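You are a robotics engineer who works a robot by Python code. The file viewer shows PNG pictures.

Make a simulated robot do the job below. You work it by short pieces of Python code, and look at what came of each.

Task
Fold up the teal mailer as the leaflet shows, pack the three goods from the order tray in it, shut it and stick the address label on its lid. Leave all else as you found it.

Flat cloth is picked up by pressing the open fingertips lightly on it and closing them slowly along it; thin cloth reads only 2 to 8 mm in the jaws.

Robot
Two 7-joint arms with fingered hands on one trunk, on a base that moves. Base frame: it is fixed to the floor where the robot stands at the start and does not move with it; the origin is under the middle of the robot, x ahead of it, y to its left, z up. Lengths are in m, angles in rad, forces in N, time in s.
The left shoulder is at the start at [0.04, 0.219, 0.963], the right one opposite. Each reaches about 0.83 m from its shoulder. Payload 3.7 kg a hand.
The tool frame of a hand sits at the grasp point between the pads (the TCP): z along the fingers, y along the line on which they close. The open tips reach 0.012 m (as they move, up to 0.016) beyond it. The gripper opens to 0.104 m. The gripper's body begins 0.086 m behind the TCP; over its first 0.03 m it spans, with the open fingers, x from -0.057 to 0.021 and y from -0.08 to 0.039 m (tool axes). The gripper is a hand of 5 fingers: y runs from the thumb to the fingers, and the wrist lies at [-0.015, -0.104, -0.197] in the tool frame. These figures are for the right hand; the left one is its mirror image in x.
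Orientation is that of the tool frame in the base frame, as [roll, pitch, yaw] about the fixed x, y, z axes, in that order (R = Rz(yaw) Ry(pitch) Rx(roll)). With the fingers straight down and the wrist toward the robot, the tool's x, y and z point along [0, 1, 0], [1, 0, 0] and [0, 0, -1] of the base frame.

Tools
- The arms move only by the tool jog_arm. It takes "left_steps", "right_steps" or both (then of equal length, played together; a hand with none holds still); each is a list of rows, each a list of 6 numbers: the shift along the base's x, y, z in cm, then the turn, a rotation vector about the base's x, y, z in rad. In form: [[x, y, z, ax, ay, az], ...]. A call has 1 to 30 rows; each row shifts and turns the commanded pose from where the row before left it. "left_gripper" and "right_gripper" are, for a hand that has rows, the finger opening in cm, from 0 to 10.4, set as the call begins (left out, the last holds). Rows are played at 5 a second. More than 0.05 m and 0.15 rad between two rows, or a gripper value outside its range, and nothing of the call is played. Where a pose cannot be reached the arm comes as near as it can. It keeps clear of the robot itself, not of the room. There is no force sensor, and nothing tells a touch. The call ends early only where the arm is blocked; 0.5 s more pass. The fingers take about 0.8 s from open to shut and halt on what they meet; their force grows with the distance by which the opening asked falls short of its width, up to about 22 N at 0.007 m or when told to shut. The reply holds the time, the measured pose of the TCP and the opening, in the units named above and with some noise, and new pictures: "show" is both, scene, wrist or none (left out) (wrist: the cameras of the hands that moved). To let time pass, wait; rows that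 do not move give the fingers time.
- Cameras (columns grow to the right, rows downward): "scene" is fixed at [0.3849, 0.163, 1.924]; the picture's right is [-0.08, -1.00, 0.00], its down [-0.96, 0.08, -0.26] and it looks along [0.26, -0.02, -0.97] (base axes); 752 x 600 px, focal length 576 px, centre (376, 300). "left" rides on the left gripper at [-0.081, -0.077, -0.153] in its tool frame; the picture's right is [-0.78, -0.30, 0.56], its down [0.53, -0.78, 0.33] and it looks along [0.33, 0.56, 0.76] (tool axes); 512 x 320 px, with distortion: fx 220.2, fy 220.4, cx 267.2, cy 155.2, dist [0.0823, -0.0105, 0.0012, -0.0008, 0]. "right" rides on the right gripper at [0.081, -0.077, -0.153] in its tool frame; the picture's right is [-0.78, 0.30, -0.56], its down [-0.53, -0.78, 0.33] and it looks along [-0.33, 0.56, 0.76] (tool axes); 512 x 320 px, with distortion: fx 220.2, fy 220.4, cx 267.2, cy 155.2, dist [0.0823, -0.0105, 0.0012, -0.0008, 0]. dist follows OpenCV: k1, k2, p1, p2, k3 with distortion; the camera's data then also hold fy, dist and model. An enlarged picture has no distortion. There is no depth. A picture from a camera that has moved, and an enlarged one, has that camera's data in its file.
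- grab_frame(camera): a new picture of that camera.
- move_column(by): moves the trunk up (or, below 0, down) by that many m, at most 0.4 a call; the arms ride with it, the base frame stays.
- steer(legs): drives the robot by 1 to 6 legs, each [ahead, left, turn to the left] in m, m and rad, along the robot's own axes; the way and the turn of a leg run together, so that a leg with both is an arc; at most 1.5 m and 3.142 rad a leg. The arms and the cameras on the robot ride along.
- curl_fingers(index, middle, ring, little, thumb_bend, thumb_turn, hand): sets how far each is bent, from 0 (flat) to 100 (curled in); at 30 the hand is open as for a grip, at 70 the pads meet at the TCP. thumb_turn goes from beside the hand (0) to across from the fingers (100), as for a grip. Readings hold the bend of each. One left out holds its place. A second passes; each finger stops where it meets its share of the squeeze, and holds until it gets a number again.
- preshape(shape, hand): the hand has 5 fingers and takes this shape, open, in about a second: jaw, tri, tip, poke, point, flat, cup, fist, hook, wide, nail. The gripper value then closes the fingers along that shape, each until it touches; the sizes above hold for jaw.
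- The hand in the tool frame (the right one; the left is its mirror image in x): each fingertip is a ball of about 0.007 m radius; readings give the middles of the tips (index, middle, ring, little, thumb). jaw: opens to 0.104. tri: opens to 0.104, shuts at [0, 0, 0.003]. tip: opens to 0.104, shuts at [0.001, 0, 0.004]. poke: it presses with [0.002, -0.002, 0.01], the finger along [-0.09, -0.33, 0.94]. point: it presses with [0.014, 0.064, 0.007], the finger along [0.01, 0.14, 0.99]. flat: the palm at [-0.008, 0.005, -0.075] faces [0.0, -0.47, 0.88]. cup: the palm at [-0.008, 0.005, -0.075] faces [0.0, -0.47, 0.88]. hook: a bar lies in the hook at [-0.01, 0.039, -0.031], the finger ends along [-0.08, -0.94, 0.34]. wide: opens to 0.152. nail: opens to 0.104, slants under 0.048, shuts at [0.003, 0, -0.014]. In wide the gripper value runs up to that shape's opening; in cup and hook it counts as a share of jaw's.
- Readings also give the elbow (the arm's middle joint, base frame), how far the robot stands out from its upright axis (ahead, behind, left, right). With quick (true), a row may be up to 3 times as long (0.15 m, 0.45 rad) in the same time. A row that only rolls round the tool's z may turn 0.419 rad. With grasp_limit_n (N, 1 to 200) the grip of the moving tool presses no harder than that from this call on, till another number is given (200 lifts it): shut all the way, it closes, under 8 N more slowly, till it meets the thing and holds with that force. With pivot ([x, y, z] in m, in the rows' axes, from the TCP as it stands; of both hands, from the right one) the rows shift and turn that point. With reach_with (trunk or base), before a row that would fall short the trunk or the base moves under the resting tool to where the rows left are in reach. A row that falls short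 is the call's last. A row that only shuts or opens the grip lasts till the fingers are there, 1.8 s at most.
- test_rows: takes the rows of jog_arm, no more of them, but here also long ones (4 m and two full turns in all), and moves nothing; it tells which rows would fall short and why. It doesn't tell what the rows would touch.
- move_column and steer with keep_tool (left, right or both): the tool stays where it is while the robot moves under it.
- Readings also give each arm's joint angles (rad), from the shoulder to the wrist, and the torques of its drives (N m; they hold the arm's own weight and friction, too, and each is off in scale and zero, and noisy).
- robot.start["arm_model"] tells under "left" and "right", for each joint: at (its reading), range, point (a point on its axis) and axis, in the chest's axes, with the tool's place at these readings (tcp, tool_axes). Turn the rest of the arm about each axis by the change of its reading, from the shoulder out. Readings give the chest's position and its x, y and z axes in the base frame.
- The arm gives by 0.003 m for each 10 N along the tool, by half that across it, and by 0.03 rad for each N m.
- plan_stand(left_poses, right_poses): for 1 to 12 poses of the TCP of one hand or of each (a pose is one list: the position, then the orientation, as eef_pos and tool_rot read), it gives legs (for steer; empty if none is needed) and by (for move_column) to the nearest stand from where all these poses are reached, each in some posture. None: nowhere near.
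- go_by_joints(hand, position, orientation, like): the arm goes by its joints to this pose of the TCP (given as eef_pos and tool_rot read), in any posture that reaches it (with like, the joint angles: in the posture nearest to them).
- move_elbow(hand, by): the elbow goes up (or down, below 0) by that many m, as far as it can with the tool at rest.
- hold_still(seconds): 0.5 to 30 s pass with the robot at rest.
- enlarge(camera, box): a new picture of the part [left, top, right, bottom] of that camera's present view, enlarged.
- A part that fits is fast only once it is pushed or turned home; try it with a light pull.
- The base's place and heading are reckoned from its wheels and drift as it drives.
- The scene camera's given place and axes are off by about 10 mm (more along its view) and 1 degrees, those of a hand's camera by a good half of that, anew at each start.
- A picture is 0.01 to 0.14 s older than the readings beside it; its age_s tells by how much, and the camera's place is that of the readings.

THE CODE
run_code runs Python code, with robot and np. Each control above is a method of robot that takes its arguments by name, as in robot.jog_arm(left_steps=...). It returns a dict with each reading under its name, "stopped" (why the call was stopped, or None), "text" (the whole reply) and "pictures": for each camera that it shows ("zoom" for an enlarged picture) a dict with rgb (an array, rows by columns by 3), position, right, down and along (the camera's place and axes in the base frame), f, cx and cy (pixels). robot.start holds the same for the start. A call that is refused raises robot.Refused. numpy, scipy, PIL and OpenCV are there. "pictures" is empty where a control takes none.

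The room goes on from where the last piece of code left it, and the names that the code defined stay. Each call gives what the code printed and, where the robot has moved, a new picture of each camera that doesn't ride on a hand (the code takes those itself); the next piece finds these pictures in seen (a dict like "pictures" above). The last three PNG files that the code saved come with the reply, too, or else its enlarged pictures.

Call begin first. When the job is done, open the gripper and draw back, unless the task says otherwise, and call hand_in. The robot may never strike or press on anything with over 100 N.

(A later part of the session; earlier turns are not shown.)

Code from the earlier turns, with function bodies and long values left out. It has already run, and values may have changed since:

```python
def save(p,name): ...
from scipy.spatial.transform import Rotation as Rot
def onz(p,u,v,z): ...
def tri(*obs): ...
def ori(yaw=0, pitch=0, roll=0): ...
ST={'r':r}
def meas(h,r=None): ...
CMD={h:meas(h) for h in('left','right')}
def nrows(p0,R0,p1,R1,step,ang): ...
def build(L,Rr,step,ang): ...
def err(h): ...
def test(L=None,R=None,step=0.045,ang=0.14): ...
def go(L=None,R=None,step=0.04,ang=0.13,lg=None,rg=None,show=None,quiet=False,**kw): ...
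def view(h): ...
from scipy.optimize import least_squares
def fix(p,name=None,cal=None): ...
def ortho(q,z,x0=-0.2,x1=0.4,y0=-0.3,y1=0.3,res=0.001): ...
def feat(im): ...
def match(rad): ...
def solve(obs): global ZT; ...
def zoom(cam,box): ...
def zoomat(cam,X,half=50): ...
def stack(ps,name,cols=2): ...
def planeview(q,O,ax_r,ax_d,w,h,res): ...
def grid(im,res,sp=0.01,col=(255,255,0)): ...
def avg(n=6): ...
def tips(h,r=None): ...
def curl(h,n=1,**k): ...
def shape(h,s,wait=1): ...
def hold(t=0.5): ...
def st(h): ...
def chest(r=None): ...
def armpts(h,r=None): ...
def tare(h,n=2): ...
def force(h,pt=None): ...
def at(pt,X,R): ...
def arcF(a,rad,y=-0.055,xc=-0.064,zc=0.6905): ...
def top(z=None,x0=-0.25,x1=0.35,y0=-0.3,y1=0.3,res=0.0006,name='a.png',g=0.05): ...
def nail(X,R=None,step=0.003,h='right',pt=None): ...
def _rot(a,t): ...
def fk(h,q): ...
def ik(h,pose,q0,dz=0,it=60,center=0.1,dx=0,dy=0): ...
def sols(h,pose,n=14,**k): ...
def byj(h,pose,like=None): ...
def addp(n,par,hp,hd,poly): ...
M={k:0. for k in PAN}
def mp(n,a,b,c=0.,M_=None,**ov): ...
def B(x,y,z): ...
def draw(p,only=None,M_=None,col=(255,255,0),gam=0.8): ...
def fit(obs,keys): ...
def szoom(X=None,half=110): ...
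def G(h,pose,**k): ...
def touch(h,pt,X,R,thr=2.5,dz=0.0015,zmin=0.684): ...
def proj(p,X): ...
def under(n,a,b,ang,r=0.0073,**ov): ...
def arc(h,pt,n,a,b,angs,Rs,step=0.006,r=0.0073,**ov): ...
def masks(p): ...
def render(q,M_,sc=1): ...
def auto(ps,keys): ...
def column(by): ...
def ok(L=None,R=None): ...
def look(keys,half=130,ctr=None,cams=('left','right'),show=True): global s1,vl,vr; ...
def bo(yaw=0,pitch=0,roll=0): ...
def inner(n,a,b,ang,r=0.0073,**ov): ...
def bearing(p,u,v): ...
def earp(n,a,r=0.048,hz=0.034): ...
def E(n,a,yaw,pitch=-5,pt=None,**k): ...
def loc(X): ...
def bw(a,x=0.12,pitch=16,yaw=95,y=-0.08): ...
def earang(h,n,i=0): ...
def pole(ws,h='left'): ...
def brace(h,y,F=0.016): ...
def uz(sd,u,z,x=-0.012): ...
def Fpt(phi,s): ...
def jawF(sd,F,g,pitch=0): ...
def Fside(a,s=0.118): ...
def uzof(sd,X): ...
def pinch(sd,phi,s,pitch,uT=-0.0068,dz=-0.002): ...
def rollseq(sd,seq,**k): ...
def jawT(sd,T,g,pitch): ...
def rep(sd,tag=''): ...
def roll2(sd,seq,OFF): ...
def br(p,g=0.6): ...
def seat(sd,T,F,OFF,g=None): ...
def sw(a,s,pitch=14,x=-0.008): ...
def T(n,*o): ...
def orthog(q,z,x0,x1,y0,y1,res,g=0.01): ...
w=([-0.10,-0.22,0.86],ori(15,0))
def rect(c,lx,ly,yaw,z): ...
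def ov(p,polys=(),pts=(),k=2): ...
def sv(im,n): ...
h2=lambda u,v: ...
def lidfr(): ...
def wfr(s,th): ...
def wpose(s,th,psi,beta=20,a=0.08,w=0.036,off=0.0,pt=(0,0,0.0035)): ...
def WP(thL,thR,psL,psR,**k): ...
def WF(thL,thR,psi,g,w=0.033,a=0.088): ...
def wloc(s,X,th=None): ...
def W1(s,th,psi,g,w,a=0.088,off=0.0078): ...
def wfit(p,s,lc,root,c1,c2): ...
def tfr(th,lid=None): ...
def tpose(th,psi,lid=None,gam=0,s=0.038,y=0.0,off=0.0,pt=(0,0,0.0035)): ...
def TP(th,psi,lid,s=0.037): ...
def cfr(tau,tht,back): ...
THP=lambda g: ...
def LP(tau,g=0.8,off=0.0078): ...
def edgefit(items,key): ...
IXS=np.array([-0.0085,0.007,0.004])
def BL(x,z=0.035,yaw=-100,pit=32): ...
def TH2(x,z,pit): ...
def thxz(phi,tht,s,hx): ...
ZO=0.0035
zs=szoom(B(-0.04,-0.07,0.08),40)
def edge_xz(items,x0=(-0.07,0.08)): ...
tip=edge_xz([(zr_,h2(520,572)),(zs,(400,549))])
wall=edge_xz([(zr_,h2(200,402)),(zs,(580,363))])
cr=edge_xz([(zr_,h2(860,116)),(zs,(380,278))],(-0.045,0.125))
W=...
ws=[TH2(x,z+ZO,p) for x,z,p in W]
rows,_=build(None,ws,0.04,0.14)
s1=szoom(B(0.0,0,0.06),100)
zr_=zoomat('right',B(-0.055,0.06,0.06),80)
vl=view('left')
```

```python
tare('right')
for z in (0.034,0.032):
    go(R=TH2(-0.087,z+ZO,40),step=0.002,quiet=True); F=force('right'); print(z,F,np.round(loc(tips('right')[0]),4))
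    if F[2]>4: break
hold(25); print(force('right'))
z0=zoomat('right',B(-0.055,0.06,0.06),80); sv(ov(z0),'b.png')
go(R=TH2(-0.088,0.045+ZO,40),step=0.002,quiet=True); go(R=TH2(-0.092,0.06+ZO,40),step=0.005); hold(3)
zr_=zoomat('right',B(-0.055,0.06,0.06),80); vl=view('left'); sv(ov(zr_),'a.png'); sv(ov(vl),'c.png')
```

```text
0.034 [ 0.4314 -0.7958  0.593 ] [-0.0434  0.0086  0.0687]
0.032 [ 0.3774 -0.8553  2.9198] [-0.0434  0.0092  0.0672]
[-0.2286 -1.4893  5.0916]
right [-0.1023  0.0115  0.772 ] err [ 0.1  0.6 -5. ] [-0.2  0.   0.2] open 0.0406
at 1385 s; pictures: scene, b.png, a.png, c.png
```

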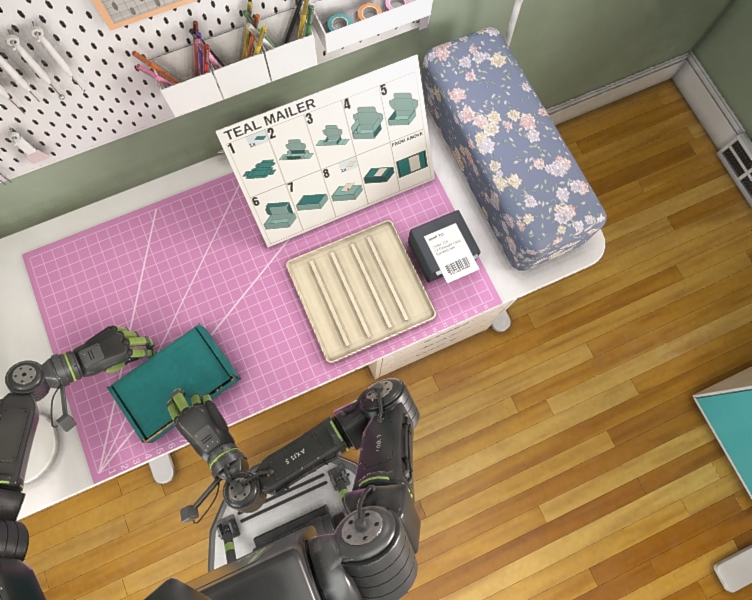

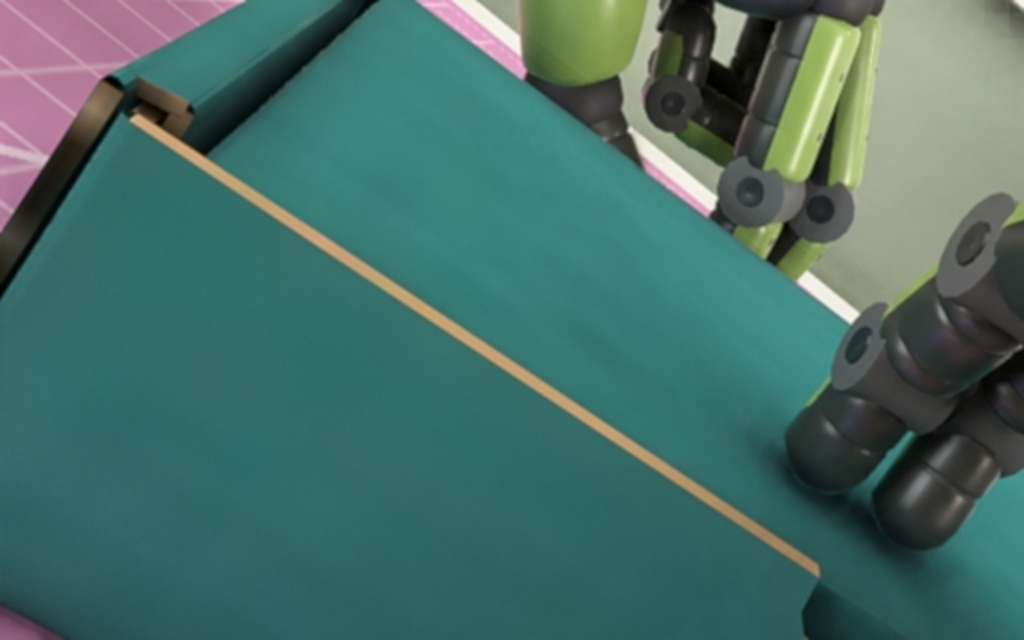

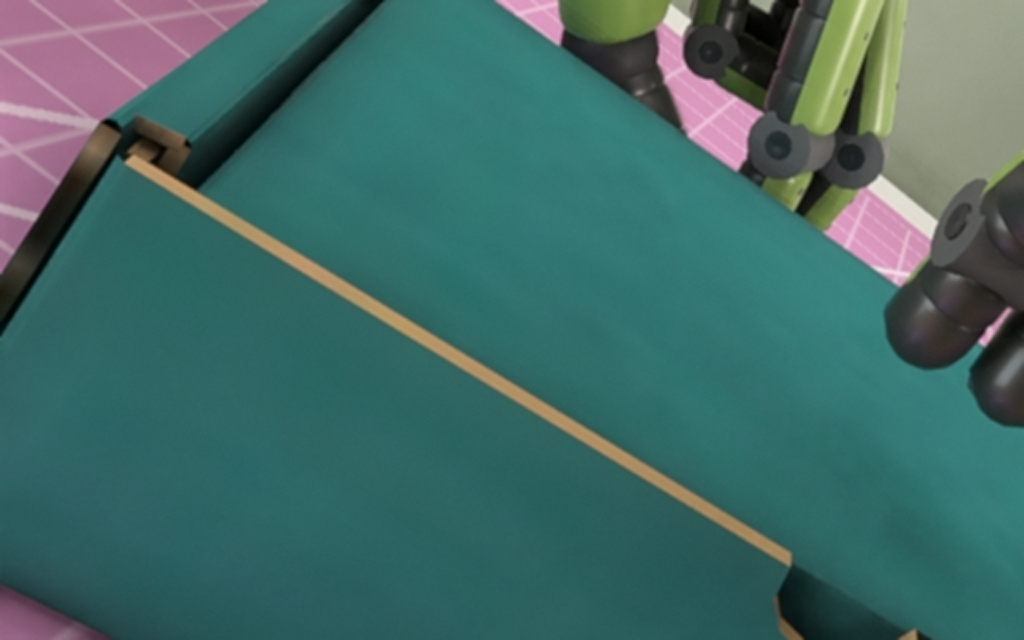

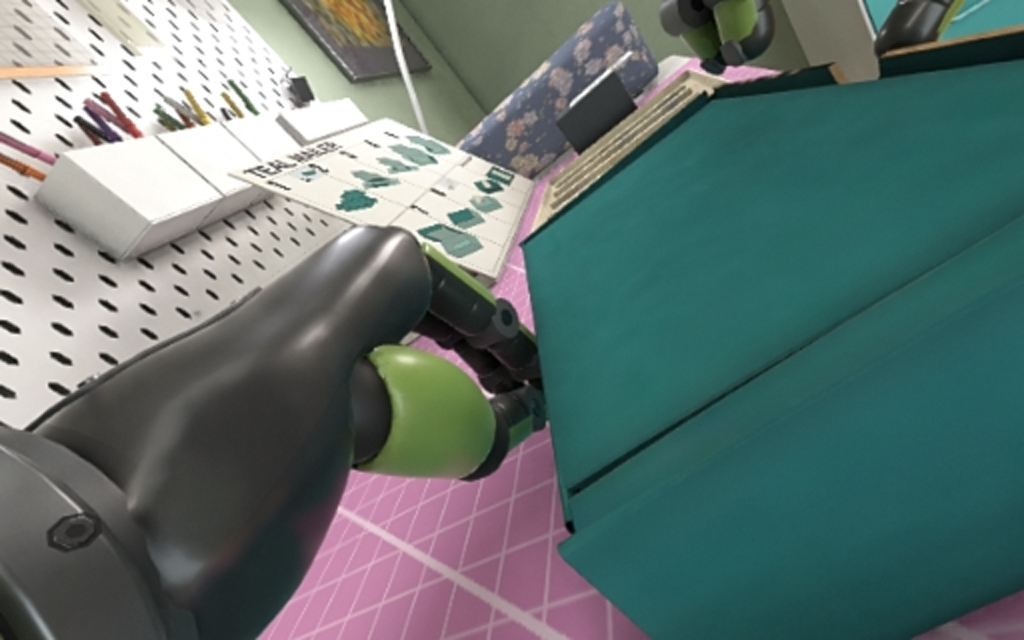

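```python
hold(30); z1=zoomat('right',B(-0.055,0.06,0.06),80)
sv(np.clip(128+2*(z1['rgb'].astype(int)-zr_['rgb'].astype(int)),0,255).astype(np.uint8),'c.png')
p,R=CMD['right']; fx=B(1,0,0)-B(0,0,0)
rp=[(p-0.01*fx+[0,0,0.07],None),((-0.09,-0.25,0.90),ori(5,10)),((-0.08,-0.50,0.90),ori(0,10))]
ok(R=rp); go(R=rp,step=0.03)
w=[BL(0.086),at(IXS,B(0.08,-0.015,0.12),bo(-100,30)),at(IXS,B(0.0,0.0,0.19),bo(-85,22)),(np.array([-0.13,0.17,0.89]),ori(-50,10))]
pole(w); ok(L=w)
go(L=w[0],step=0.005,quiet=True); go(L=w[1:],step=0.025,lg=4); hold(0.5)
M.update(lid=91,back=91,tuck=86)
look(['x','y','yaw'],half=110,ctr=B(0.0,0,0.06),cams=('left',))
```

```text
right hand would fall short: row 5, 6, 7, 8, 9, 10, 11, 12, 13, 14 (row 5: joint 4 at its end (1 is at the shoulder); short by 0.031 m and 0.07 rad; another posture of the arm reaches the last pose; with reach_with the robot looks for a place from which the rows are in reach)
Traceback (most recent call last):
  File "code177", line 5, in <module>
    ok(R=rp); go(R=rp,step=0.03)
    ~~^^^^^^
  File "code53", line 6, in ok
    if 'every row is in reach' not in t['text']: raise RuntimeError('not in reach')
                                                 ^^^^^^^^^^^^^^^^^^^^^^^^^^^^^^^^^^
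RuntimeError: not in reach
at 1415 s; pictures: scene, c.png
```

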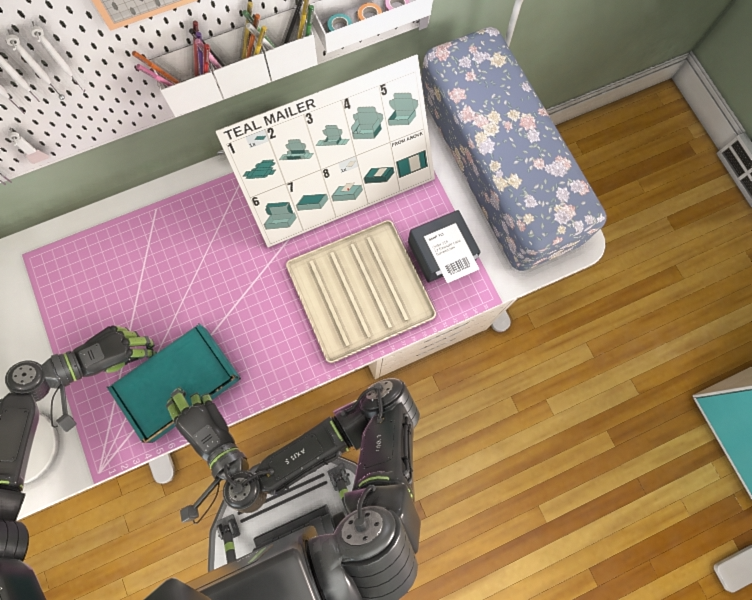

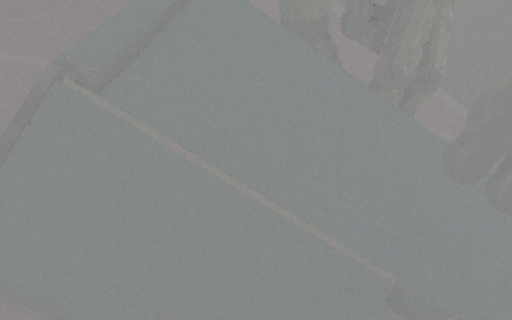

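```python
p,R=CMD['right']
rp=[(p+[0,0,0.045],None),((-0.03,-0.12,0.85),ori(10,15)),((0.0,-0.30,0.86),ori(5,10)),((-0.04,-0.55,0.88),ori(0,10))]
ok(R=rp); go(R=rp,step=0.03)
w=[BL(0.086),at(IXS,B(0.08,-0.015,0.12),bo(-100,30)),at(IXS,B(0.0,0.0,0.19),bo(-85,22)),(np.array([-0.11,0.16,0.87]),ori(-55,10))]
pole(w); ok(L=w)
```

```text
every row is in reach
right [-0.0374 -0.5488  0.877 ] err [ 2.6  1.2 -3. ] [-0.2  0.2  0.3] open 0.0407
pole dist, joint margin, ik err [(0.11, 0.59, 0.0), (0.115, 0.68, 0.0), (0.176, 0.61, 0.0), (0.223, 0.22, 0.0)]
every row is in reach
at 1421 s; pictures: scene
```

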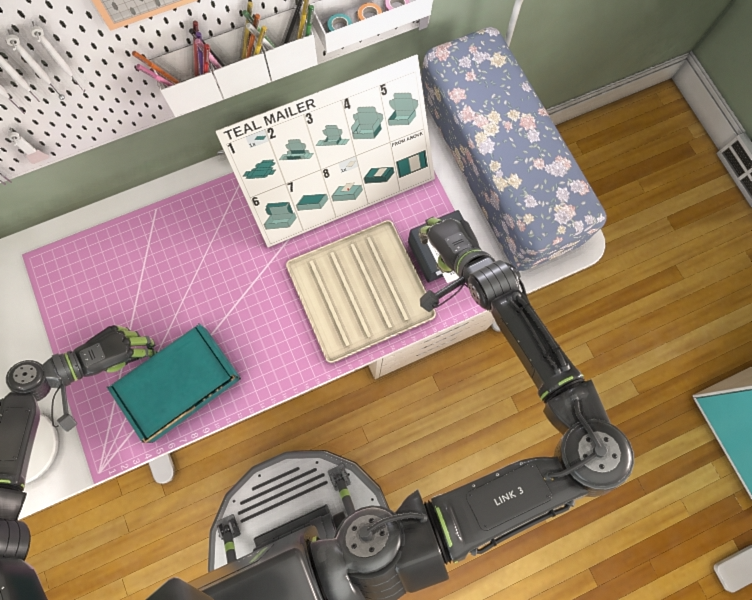

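```python
go(L=w[0],step=0.005,quiet=True); go(L=w[1:],step=0.025,lg=4); hold(0.5)
M.update(lid=91,back=91,tuck=86)
ok(R=((-0.06,-0.66,0.87),ori(0,5))); go(R=((-0.06,-0.66,0.87),ori(0,5)),step=0.03); hold(0.5)
la=view('right')
pb=((-0.13,-0.56,0.80),ori(-5,45)); ok(R=pb); go(R=[((-0.12,-0.58,0.86),ori(-3,25)),pb],step=0.03); hold(0.5)
lb=view('right')
sv(ov(la),'a.png'); sv(ov(lb),'b.png'); ls=zoom('scene',[398,200,498,290]); save(ls,'c.png')
```

```text
left [-0.1099  0.1605  0.8711] err [0.1 0.5 1.1] [ 0.1 -0.1  0.1] open 0.0398
every row is in reach
right [-0.0586 -0.6596  0.868 ] err [ 1.4  0.4 -2. ] [ 0.1 -0.2  0. ] open 0.0407
every row is in reach
right [-0.1282 -0.5603  0.7975] err [ 1.8 -0.3 -2.5] [0.  0.1 0.1] open 0.0407
at 1432 s; pictures: scene, a.png, b.png, c.png
```

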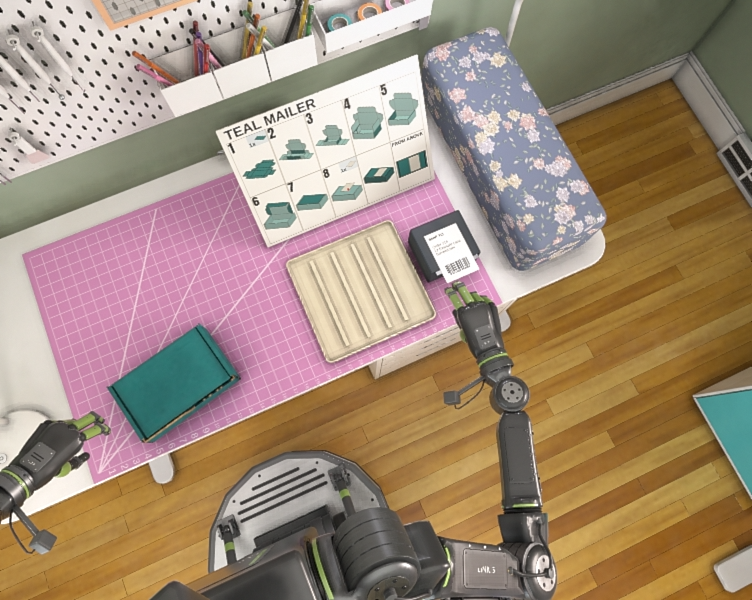

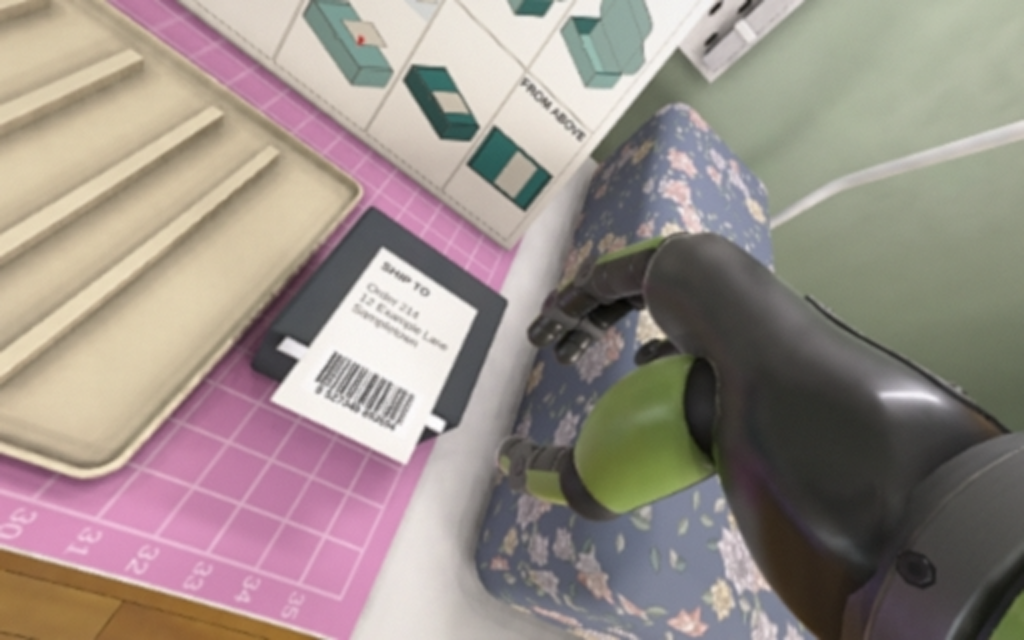

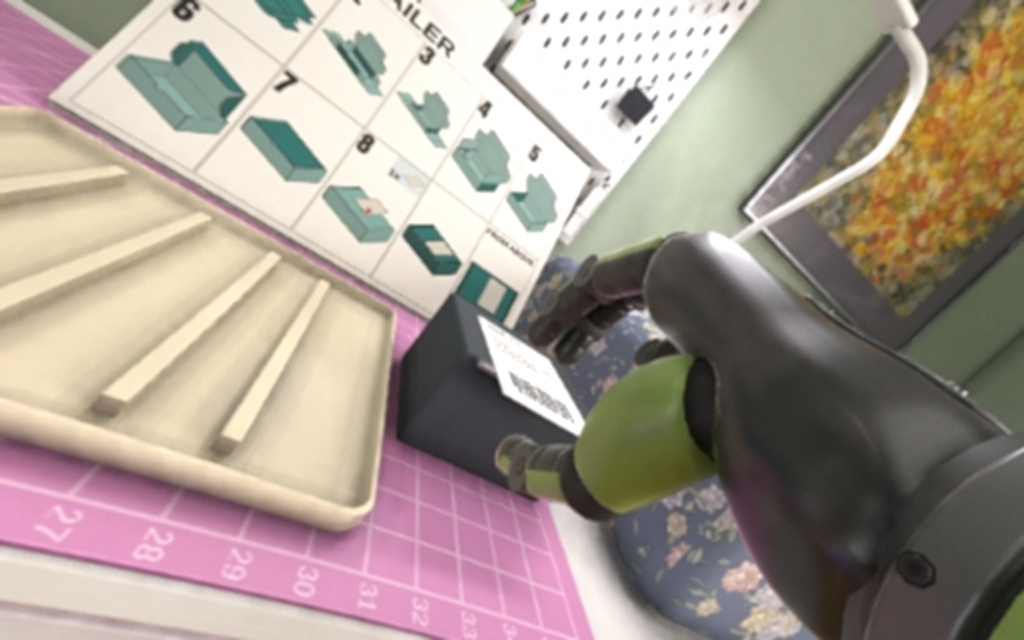

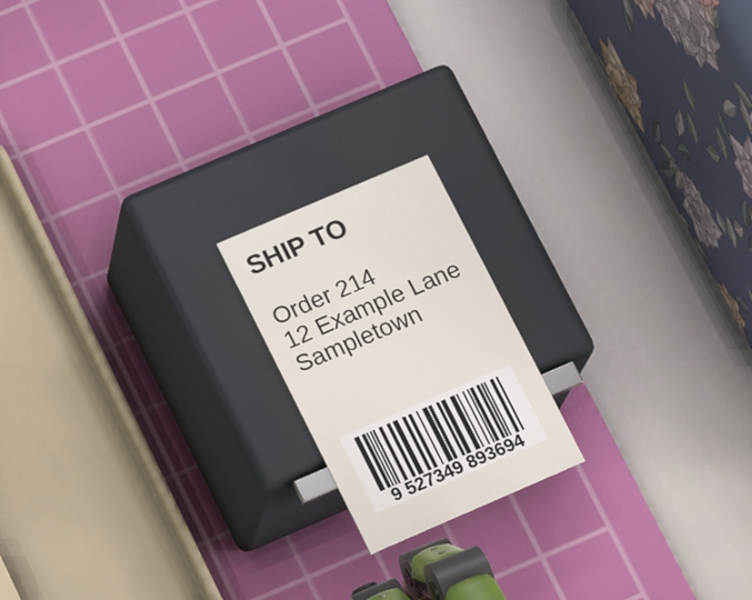

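```python
qa,qb,qs=fix(la),fix(lb),fix(ls)
LC={}
for n,a,b,c in[('BL',(383,247),(477,316),(217,242)),('FL',(272,401),(503,392),(371,554)),('BR',(477,310),None,(428,155)),('FR',(405,465),None,(584,461)),('barL',(277,349),(477,365),(296,493)),('dispBL',(371,208),(455,292),(124,198))]:
    o=[(qa,*h2(*a)),(qs,*c)]+([(qb,*h2(*b))] if b else [])
    X,e=tri(*o); LC[n]=X; print(n,np.round(X,4),np.round(e,4), np.round(tri(o[0],o[2])[0],4) if b else '')
for n,a in[('BL',(383,247)),('FL',(272,401)),('BR',(477,310)),('FR',(405,465))]: print(n,np.round(onz(qa,*h2(*a),LC['FL'][2]),4))
print('disp foot',onz(qb,*h2(398,438),0.6925))
```

```text
BL [ 0.0333 -0.5714  0.7663] [0.0012 0.0013 0.0003] [ 0.0339 -0.5722  0.7662]
FL [-0.0813 -0.5709  0.7666] [0.0023 0.0017 0.0011] [-0.0807 -0.5719  0.7667]
BR [ 0.032  -0.6466  0.768 ] [0.0013 0.0013] 
FR [-0.0776 -0.6515  0.7498] [0.0012 0.0012] 
barL [-0.0546 -0.5589  0.7628] [0.0024 0.0023 0.0008] [-0.0565 -0.5595  0.7639]
dispBL [ 0.0575 -0.5514  0.7661] [0.0022 0.0026 0.0017] [ 0.0541 -0.5521  0.7679]
BL [ 0.0333 -0.5726  0.7666]
FL [-0.0816 -0.5732  0.7666]
BR [ 0.0333 -0.6483  0.7666]
FR [-0.082  -0.6476  0.7666]
disp foot [-0.0443 -0.5523  0.6925]
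at 1432 s; pictures: none, as the robot has not moved
```

```python
LY=-0.6105; LZ=0.7666; LX=-0.0816
for dz in (0,0.05,-0.05):
  for pit,yaw in((90,0),(85,20),(85,-10),(75,0)):
    q,e,m,el=ik('right',(np.array([LX+0.007,LY,LZ]),ori(yaw,pit)),ST['r']['right_joint angles'],dz=dz); 
    q2,e2,m2,el2=ik('right',(B(-0.052,-0.02,0.088),bo(yaw,pit-12)),q,dz=dz)
    print(dz,pit,yaw,round(e,4),round(m,2),np.round(q,2),np.round(el,2),'| box',round(e2,4),round(m2,2),np.round(q2,2))
print(ST['r']['right_joint angles'])
z_=zoomat('right',(-0.06,-0.59,0.766),50); sv(ov(z_),'a.png')
```

```text
0 90 0 0.1855 0.0 [ 2.97  2.55 -2.5   0.44  2.82 -1.56 -2.34] [-0.48 -0.42  0.86] | box 0.5122 0.0 [ 2.69  2.57 -2.57  2.51 -2.86 -0.19 -3.  ]
0 85 20 0.2699 0.0 [ 2.97  2.35 -2.22  0.17  2.23 -1.87 -2.06] [-0.48 -0.47  0.9 ] | box 0.0 0.46 [ 0.87  0.49 -2.1   1.7   1.68  1.42 -0.83]
0 85 -10 0.1106 0.0 [ 2.97  2.57 -2.52  0.75  2.86 -1.25 -2.46] [-0.48 -0.41  0.85] | box 0.526 0.0 [ 2.86  2.57 -2.57  2.51 -2.86  0.23 -3.  ]
0 75 0 0.0717 0.0 [ 2.97  2.57 -2.55  0.81  2.78 -1.18 -2.25] [-0.48 -0.41  0.85] | box 0.517 0.0 [ 2.82  2.57 -2.57  2.51 -2.86  0.38 -3.  ]
0.05 90 0 0.2644 0.0 [ 2.97  2.52 -2.05  0.17  2.3  -1.76 -2.36] [-0.49 -0.43  0.92] | box 0.5421 0.0 [ 2.56  2.57 -2.57  2.51 -2.86 -0.45 -3.  ]
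0.05 85 20 0.1948 0.01 [ 2.96  2.5  -2.27  0.43  2.44 -1.74 -2.04] [-0.48 -0.43  0.92] | box 0.689 0.0 [ 2.58  2.57 -2.57  2.51  2.08 -0.05 -2.59]
0.05 85 -10 0.1812 0.0 [ 2.97  2.57 -2.52  0.42  2.86 -1.46 -2.51] [-0.48 -0.41  0.9 ] | box 0.5482 0.0 [ 2.73  2.57 -2.57  2.51 -2.86 -0.05 -3.  ]
0.05 75 0 0.1578 0.0 [ 2.97  2.56 -2.52  0.5   2.69 -1.38 -2.32] [-0.48 -0.42  0.91] | box 0.5395 0.0 [ 2.73  2.57 -2.57  2.51 -2.86  0.14 -3.  ]
-0.05 90 0 0.1189 0.0 [ 2.97  2.57 -2.52  0.75  2.86 -1.37 -2.29] [-0.48 -0.41  0.8 ] | box 0.4948 0.0 [ 2.82  2.57 -2.57  2.51 -2.86  0.08 -3.  ]
-0.05 85 20 0.2021 0.0 [ 2.97  2.36 -2.57  0.37  2.7  -1.71 -2.03] [-0.47 -0.46  0.84] | box 0.0 0.38 [ 1.03  0.51 -2.19  1.89  1.79  1.46 -0.92]
-0.05 85 -10 0.0716 0.0 [ 2.97  2.57 -2.48  1.04  2.86 -1.05 -2.41] [-0.48 -0.41  0.8 ] | box 0.506 0.0 [ 2.96  2.57 -2.57  2.51 -2.86  0.47 -3.  ]
-0.05 75 0 0.0154 0.0 [ 2.97  2.57 -2.48  1.06  2.75 -1.02 -2.14] [-0.48 -0.41  0.8 ] | box 0.4995 0.0 [ 2.89  2.57 -2.57  2.51 -2.86  0.59 -3.  ]
[2.423, 2.503, -2.482, 1.756, 2.381, -0.305, -1.555]
at 1432 s; pictures: a.png
```

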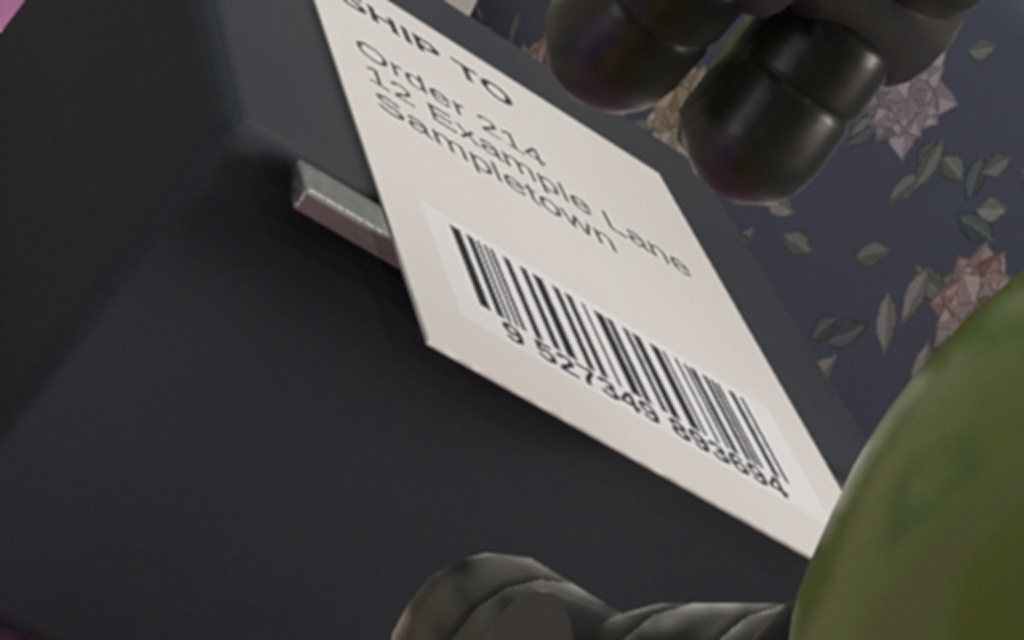

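```python
def chain(q,poses,n=6,dz=0):
    out=[]; 
    for a,b in zip(poses[:-1],poses[1:]):
        for t in np.linspace(0,1,n+1)[1:]:
            R_=a[1]@Rot.from_rotvec(t*Rot.from_matrix(a[1].T@b[1]).as_rotvec()).as_matrix()
            q,e,m,el=ik('right',(a[0]+(b[0]-a[0])*t,R_),q,it=25,center=0.03,dz=dz); out.append((e,m,q[5]))
    o=np.array(out); return q,o[:,0].max(),o[:,1].min(),np.abs(o[:,2]).min()
for yr in (0,15,30):
    pk=(np.array([LX+0.007,LY,LZ]),ori(yr,78)); 
    way=[pk,(pk[0]+[-0.0,0,0.06],pk[1]),(np.array([-0.05,-0.3,0.84]),ori(yr+7,70)),(B(-0.052,-0.02,0.13),bo(yr,75)),(B(-0.052,-0.02,0.085),bo(yr,78))]
    for q,m,el in sols('right',pk)[:3]:
        q2,e,mm,s6=chain(q,way); print(yr,np.round(q,2),round(m,2),np.round(el,2),'->',np.round(q2,2),round(e,3),round(mm,2),round(s6,2))
```

```text
0 [ 0.16  0.46  1.01  0.68 -0.88  1.38  1.  ] 0.62 [-0.4  -0.39  0.84] -> [-0.24  0.05 -0.62  1.57  0.42  0.76 -0.57] 0.0 0.19 0.42
0 [ 0.04  0.97 -0.68  0.68  0.99  1.41  0.44] 0.59 [-0.43 -0.49  0.92] -> [ 0.06  0.3  -1.1   1.57  1.07  1.04 -0.96] 0.0 0.5 0.8
0 [ 0.1   1.   -0.86  0.68 -2.02 -1.46 -2.73] 0.27 [-0.42 -0.49  0.93] -> [-0.32 -0.12 -0.41  1.54 -2.86 -0.78 -3.  ] 0.208 0.0 0.34
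at 1432 s; pictures: none, as the robot has not moved
```

```python
for dz in (-0.06,-0.12):
  for yr in (0,12):
    pk=(np.array([LX+0.007,LY,LZ]),ori(yr,78)); 
    way=[pk,(pk[0]+[-0.0,0,0.06],pk[1]),(np.array([-0.03,-0.3,0.82]),ori(yr+7,72)),(B(-0.052,-0.02,0.12),bo(yr,75)),(B(-0.052,-0.02,0.085),bo(yr,78))]
    for q,m,el in sols('right',pk,dz=dz)[:3]:
        q2,e,mm,s6=chain(q,way,dz=dz); print(dz,yr,np.round(q,2),round(m,2),np.round(el,2),'->',np.round(q2,2),round(e,3),round(mm,2),round(s6,2))
print(ST['r']['left_joint angles'])
```

```text
-0.06 0 [-0.17  0.61  0.57  1.05 -0.21  1.03  0.91] 0.97 [-0.48 -0.42  0.8 ] -> [-0.32 -0.01 -0.55  1.81  0.34  0.54 -0.58] 0.0 0.18 0.23
-0.06 0 [ 0.09  0.39  1.04  1.05 -0.93  1.22  1.23] 0.78 [-0.42 -0.37  0.77] -> [-0.33 -0.04 -0.53  1.81  0.27  0.53 -0.52] 0.0 0.13 0.3
-0.06 0 [-0.1   1.22 -0.71  1.05  1.23  1.37  0.29] 0.64 [-0.45 -0.53  0.93] -> [ 0.1   0.37 -1.13  1.81  1.24  0.99 -1.19] 0.0 0.4 0.86
-0.06 12 [ 0.12  0.6   0.87  0.74 -0.78  1.43  1.2 ] 0.58 [-0.41 -0.42  0.8 ] -> [-0.31  0.02 -0.43  1.84 -0.18  0.46  0.07] 0.0 0.32 0.32
-0.06 12 [ 0.04  1.11 -0.65  0.74  0.86  1.45  0.64] 0.55 [-0.43 -0.51  0.9 ] -> [ 0.08  0.46 -1.04  1.84  1.11  0.78 -0.91] 0.0 0.43 0.56
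-0.06 12 [ 0.15  1.16 -0.93  0.74 -2.1  -1.51 -2.54] 0.46 [-0.42 -0.52  0.91] -> [-0.27  0.1  -0.5   1.83 -2.86 -0.48 -3.  ] 0.147 0.0 0.25
-0.12 0 [-0.26  0.63  0.66  1.28 -0.23  0.86  1.02] 0.89 [-0.5  -0.43  0.75] -> [-0.41 -0.17 -0.46  2.01 -0.07  0.32 -0.28] 0.0 0.11 0.0
-0.12 0 [ 0.08  0.37  1.07  1.28 -1.02  1.12  1.44] 0.77 [-0.42 -0.36  0.7 ] -> [-0.42 -0.18 -0.45  2.01 -0.12  0.33 -0.23] 0.0 0.07 0.0
-0.12 0 [-0.06  1.46 -0.91  1.28  1.46  1.42  0.21] 0.58 [-0.44 -0.55  0.94] -> [ 0.19  0.41 -1.18  2.01  1.46  0.99 -1.43] 0.0 0.22 0.98
-0.12 12 [-0.21  0.81  0.5   1.04 -0.12  1.13  1.07] 0.88 [-0.48 -0.47  0.78] -> [-0.33 -0.03 -0.42  2.04 -0.46  0.28  0.33] 0.0 0.25 0.03
-0.12 12 [ 0.06  0.56  0.94  1.04 -0.84  1.29  1.4 ] 0.71 [-0.42 -0.42  0.73] -> [-0.35 -0.07 -0.39  2.04 -0.62  0.3   0.47] 0.0 0.25 0.06
-0.12 12 [-0.06  1.36 -0.76  1.04  1.14  1.43  0.52] 0.57 [-0.44 -0.54  0.91] -> [ 0.21  0.53 -1.13  2.04  1.42  0.79 -1.2 ] 0.0 0.25 0.73
[1.379, 1.349, -1.614, 2.299, 1.363, -0.606, 0.024]
at 1432 s; pictures: none, as the robot has not moved
```

```python
p1=(np.array([-0.10,-0.48,0.97]),ori(0,35))
ok(R=[((-0.125,-0.55,0.87),ori(-3,40)),p1]); go(R=[((-0.125,-0.55,0.87),ori(-3,40)),p1],step=0.03)
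column(-0.06)
p2=(np.array([-0.06,-0.50,0.93]),ori(8,70))
like=np.array([0.3,1.1,-0.7,1.6,1.0,1.0,0.3])
q,e,m,el=ik('right',p2,like); print(np.round(q,2),e,m,el, ST['r']['right_joint angles'])
pk=(np.array([LX+0.007,LY,LZ]),ori(8,78)); pre=(pk[0]+[-0.04,0,0.008],pk[1])
print(chain(q,[p2,(pre[0]+[0,0,0.06],pre[1]),pre,pk]))
```

```text
every row is in reach
right [-0.1003 -0.4803  0.9684] err [-0.3 -0.3 -1.6] [-0.2  0.1  0.2] open 0.0407
None [0.1396, 0.3556, 1.0506] [array([-1.5,  0.2,  1.8]), array([-0.6, -1.2, -1.9])] [1.504, 1.365, -1.511, 2.325, 1.545, -0.752, 0.012] [0.826, 2.201, -1.101, 2.234, 2.704, 0.098, -0.874]
[ 0.36  1.85 -1.19  1.9   1.55  1.15  0.04] 1.0981826201294613e-15 0.6180054376375614 [-0.4714 -0.5423  1.119 ] [0.826, 2.201, -1.101, 2.234, 2.704, 0.098, -0.874]
(array([ 0.0876,  1.2032, -0.924 ,  0.8659,  1.1438,  1.4695,  0.4802]), np.float64(7.343438911672455e-16), np.float64(0.3841906237319046), np.float64(1.225311258045618))
at 1435 s; pictures: scene
```

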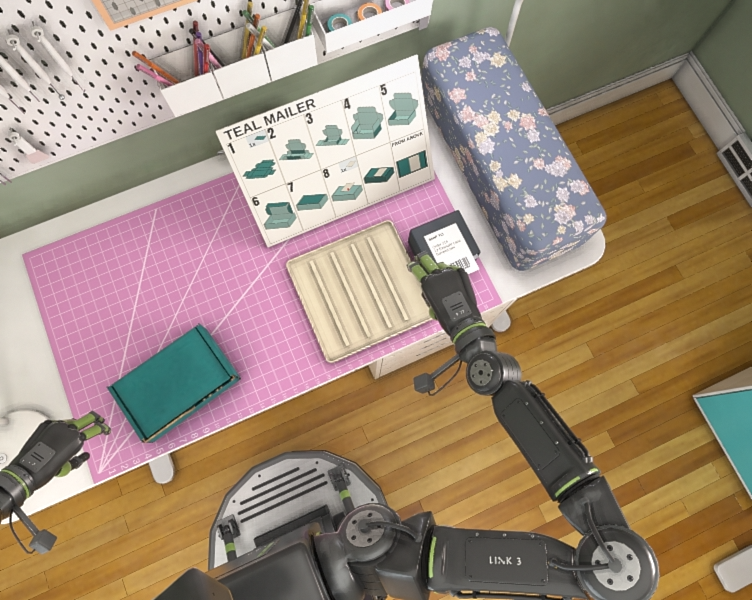

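```python
byj('right',p2,like=q)
pre=(np.array([LX-0.035,LY,LZ+0.003]),ori(8,78))
ws=[(pre[0]+[0,0.01,0.07],pre[1]),pre]
ok(R=ws+[pk]); go(R=ws,step=0.02,rg=3.0); hold(0.5)
print(ST['r']['right_joint angles'],tips('right')[[0,1,4]])
lab=np.array([[LX,LY+0.0375,LZ],[LX+0.115,LY+0.0375,LZ],[LX+0.115,LY-0.0375,LZ],[LX,LY-0.0375,LZ]])
vr=view('right'); z_=zoomat('right',(-0.09,-0.60,0.766),70); sv(ov(vr,[lab],list(tips('right')[[0,1,4]])),'a.png'); sv(ov(z_,[lab],list(tips('right')[[0,1,4]])),'b.png')
ls2=zoom('scene',[410,220,510,300]); sv(ov(ls2,[lab],list(tips('right')[[0,1]]),k=1),'c.png')
```

```text
right None [ 0.54  1.84 -1.33  1.9   1.51  1.09  0.04] [0.557, 1.838, -1.337, 1.899, 1.506, 1.087, 0.038] [ 1.  -0.8 -1. ] [-0.1 -0.   0.1]
every row is in reach
right [-0.1168 -0.6105  0.7695] err [-0.2  0.  -0.1] [ 0.1 -0.   0. ] open 0.0306
[0.356, 1.328, -1.571, 0.979, 1.471, 1.695, 0.4] [[-0.11   -0.6003  0.7903]
 [-0.1072 -0.6189  0.7903]
 [-0.1186 -0.6111  0.747 ]]
at 1441 s; pictures: scene, a.png, b.png, c.png
```

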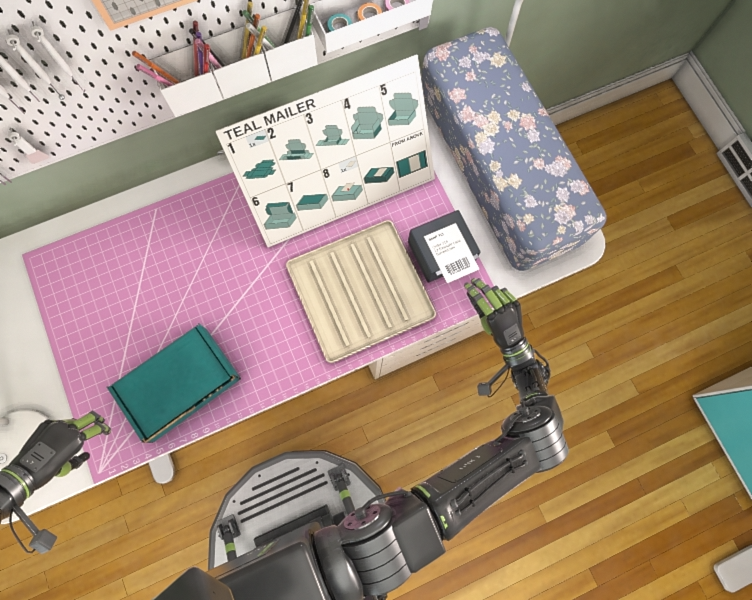

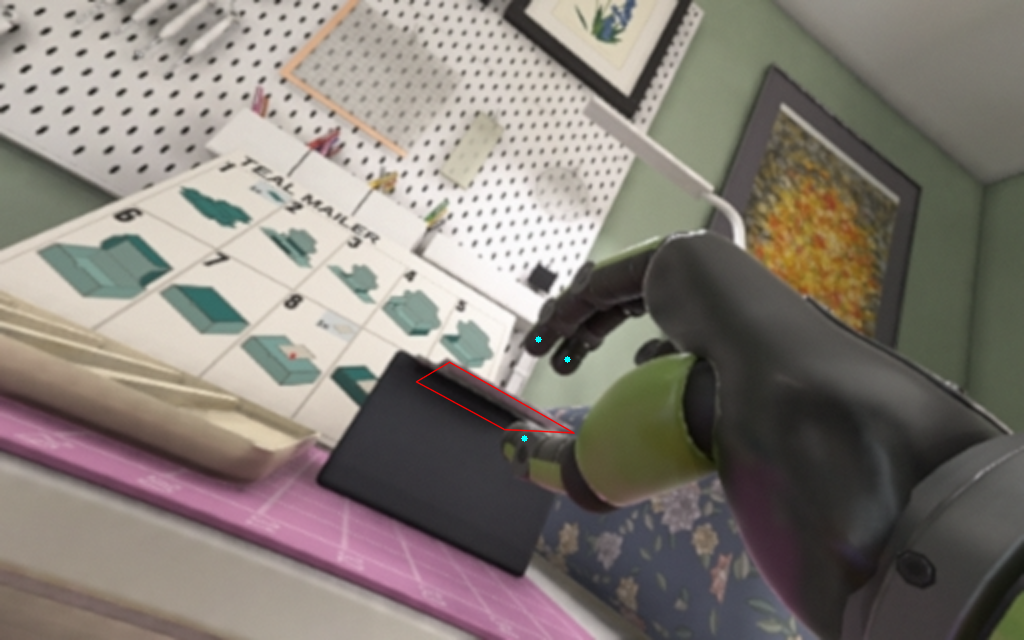

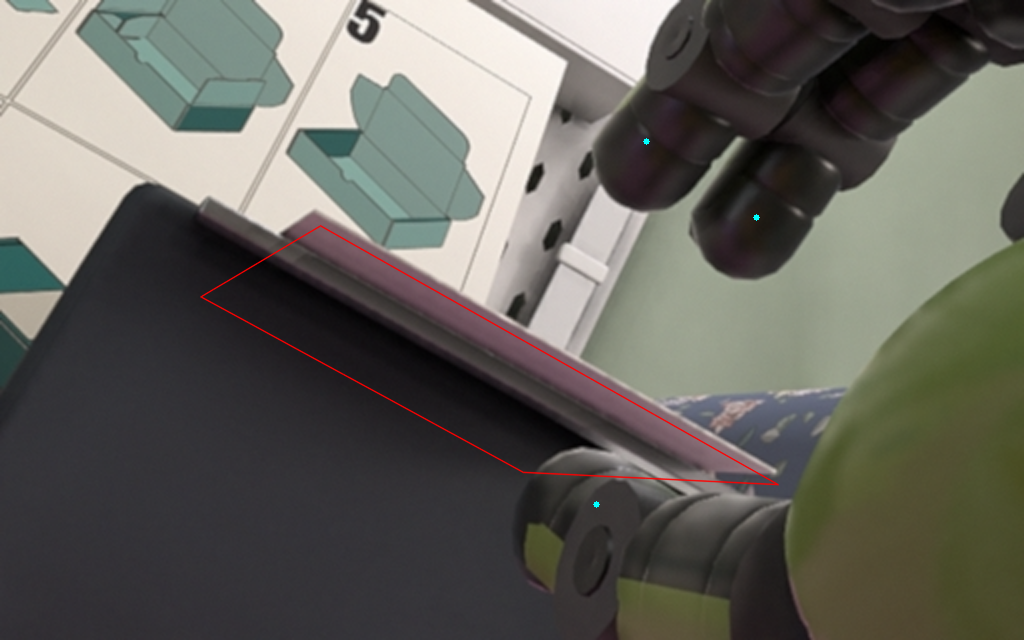

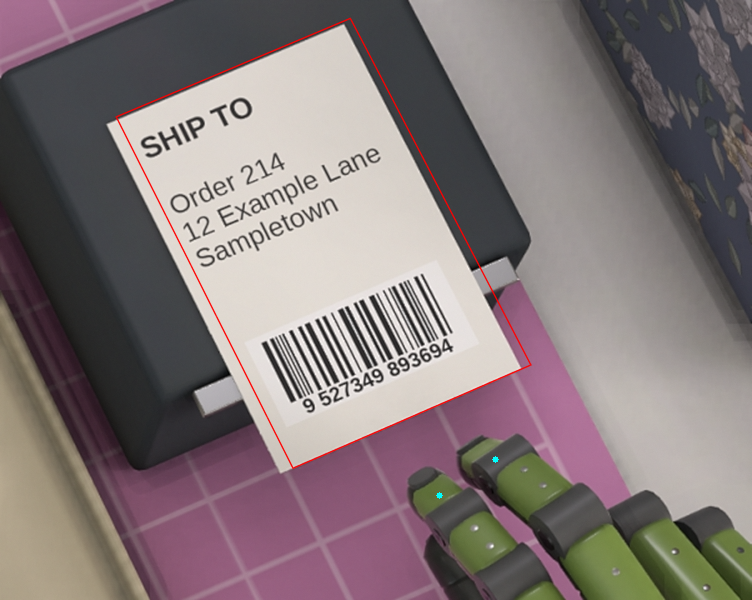

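```python
LZ=0.768
pk=(np.array([LX+0.0086,LY,LZ]),ori(8,79))
go(R=pk,step=0.008); tare('right')
for g in (1.8,0.8): go(R=pk,rg=g,quiet=True,grasp_limit_n=14)
go(R=pk,rg=0); hold(0.7); print(tips('right')[[0,1,4]],force('right'),ST['r']['right_opening'])
z_=zoomat('right',(-0.07,-0.60,0.766),70); sv(ov(z_,[],list(tips('right')[[0,1,4]])),'b.png')
ls2=zoom('scene',[400,205,510,295]); save(ls2,'c.png'); PKM=meas('right')
```

```text
right [-0.0737 -0.6115  0.7694] err [-0.7 -1.   1.4] [ 0.2 -0.3  0.2] open 0.0306
right [-0.073  -0.6107  0.7694] err [-0.  -0.2  1.4] [ 0.  -0.2 -0. ] open 0.0025
[[-0.0708 -0.6021  0.7743]
 [-0.0672 -0.6197  0.7741]
 [-0.0726 -0.6104  0.7633]] [2.6159 1.1151 2.5774] 0.0016
at 1448 s; pictures: scene, b.png, c.png
```

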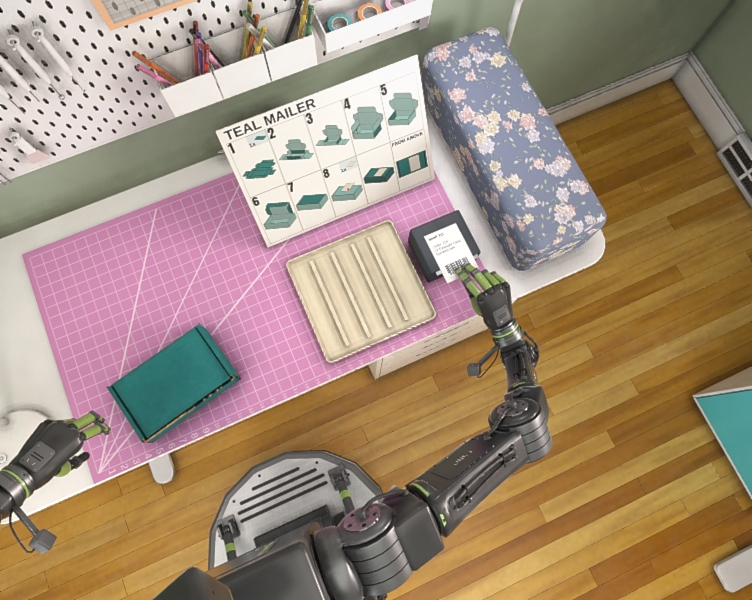

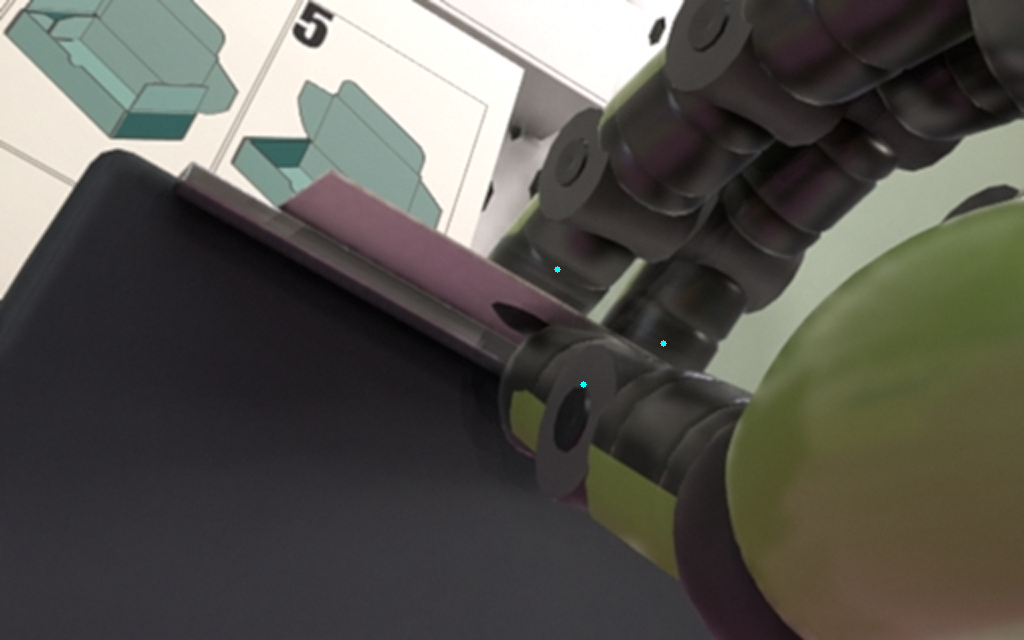

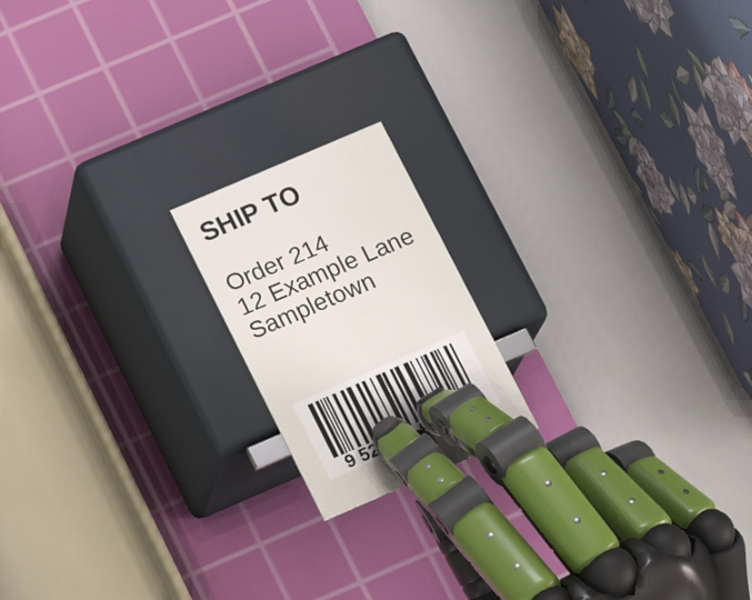

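```python
for dx,dz_ in((-0.0005,0.002),(-0.001,0.005),(-0.003,0.009),(-0.005,0.014)):
    go(R=(pk[0]+[dx,0,dz_],None),step=0.002,quiet=True); F=force('right'); print(dz_,F,err('right')[0],ST['r']['right_opening'])
    if np.linalg.norm(F)>9: break
z_=zoomat('right',(-0.07,-0.60,0.775),90); sv(ov(z_),'b.png')
ls3=zoom('scene',[400,205,510,295]); save(ls3,'c.png')
save(zoomat('left',(-0.03,-0.61,0.775),28),'a.png')
```

```text
0.002 [3.5628 0.5576 0.9572] [ 1.085   1.2907 -0.1   ] 0.0011
0.005 [-0.1669 -0.1896  0.275 ] [-2.1405  0.0696 -1.3   ] 0.001
0.009 [-1.1969 -0.4471  0.3248] [-1.707  -0.7525  0.3   ] 0.001
0.014 [-0.2369 -0.3074  0.3477] [ 0.3523  0.6064 -0.1   ] 0.0022
at 1451 s; pictures: scene, b.png, c.png, a.png
```

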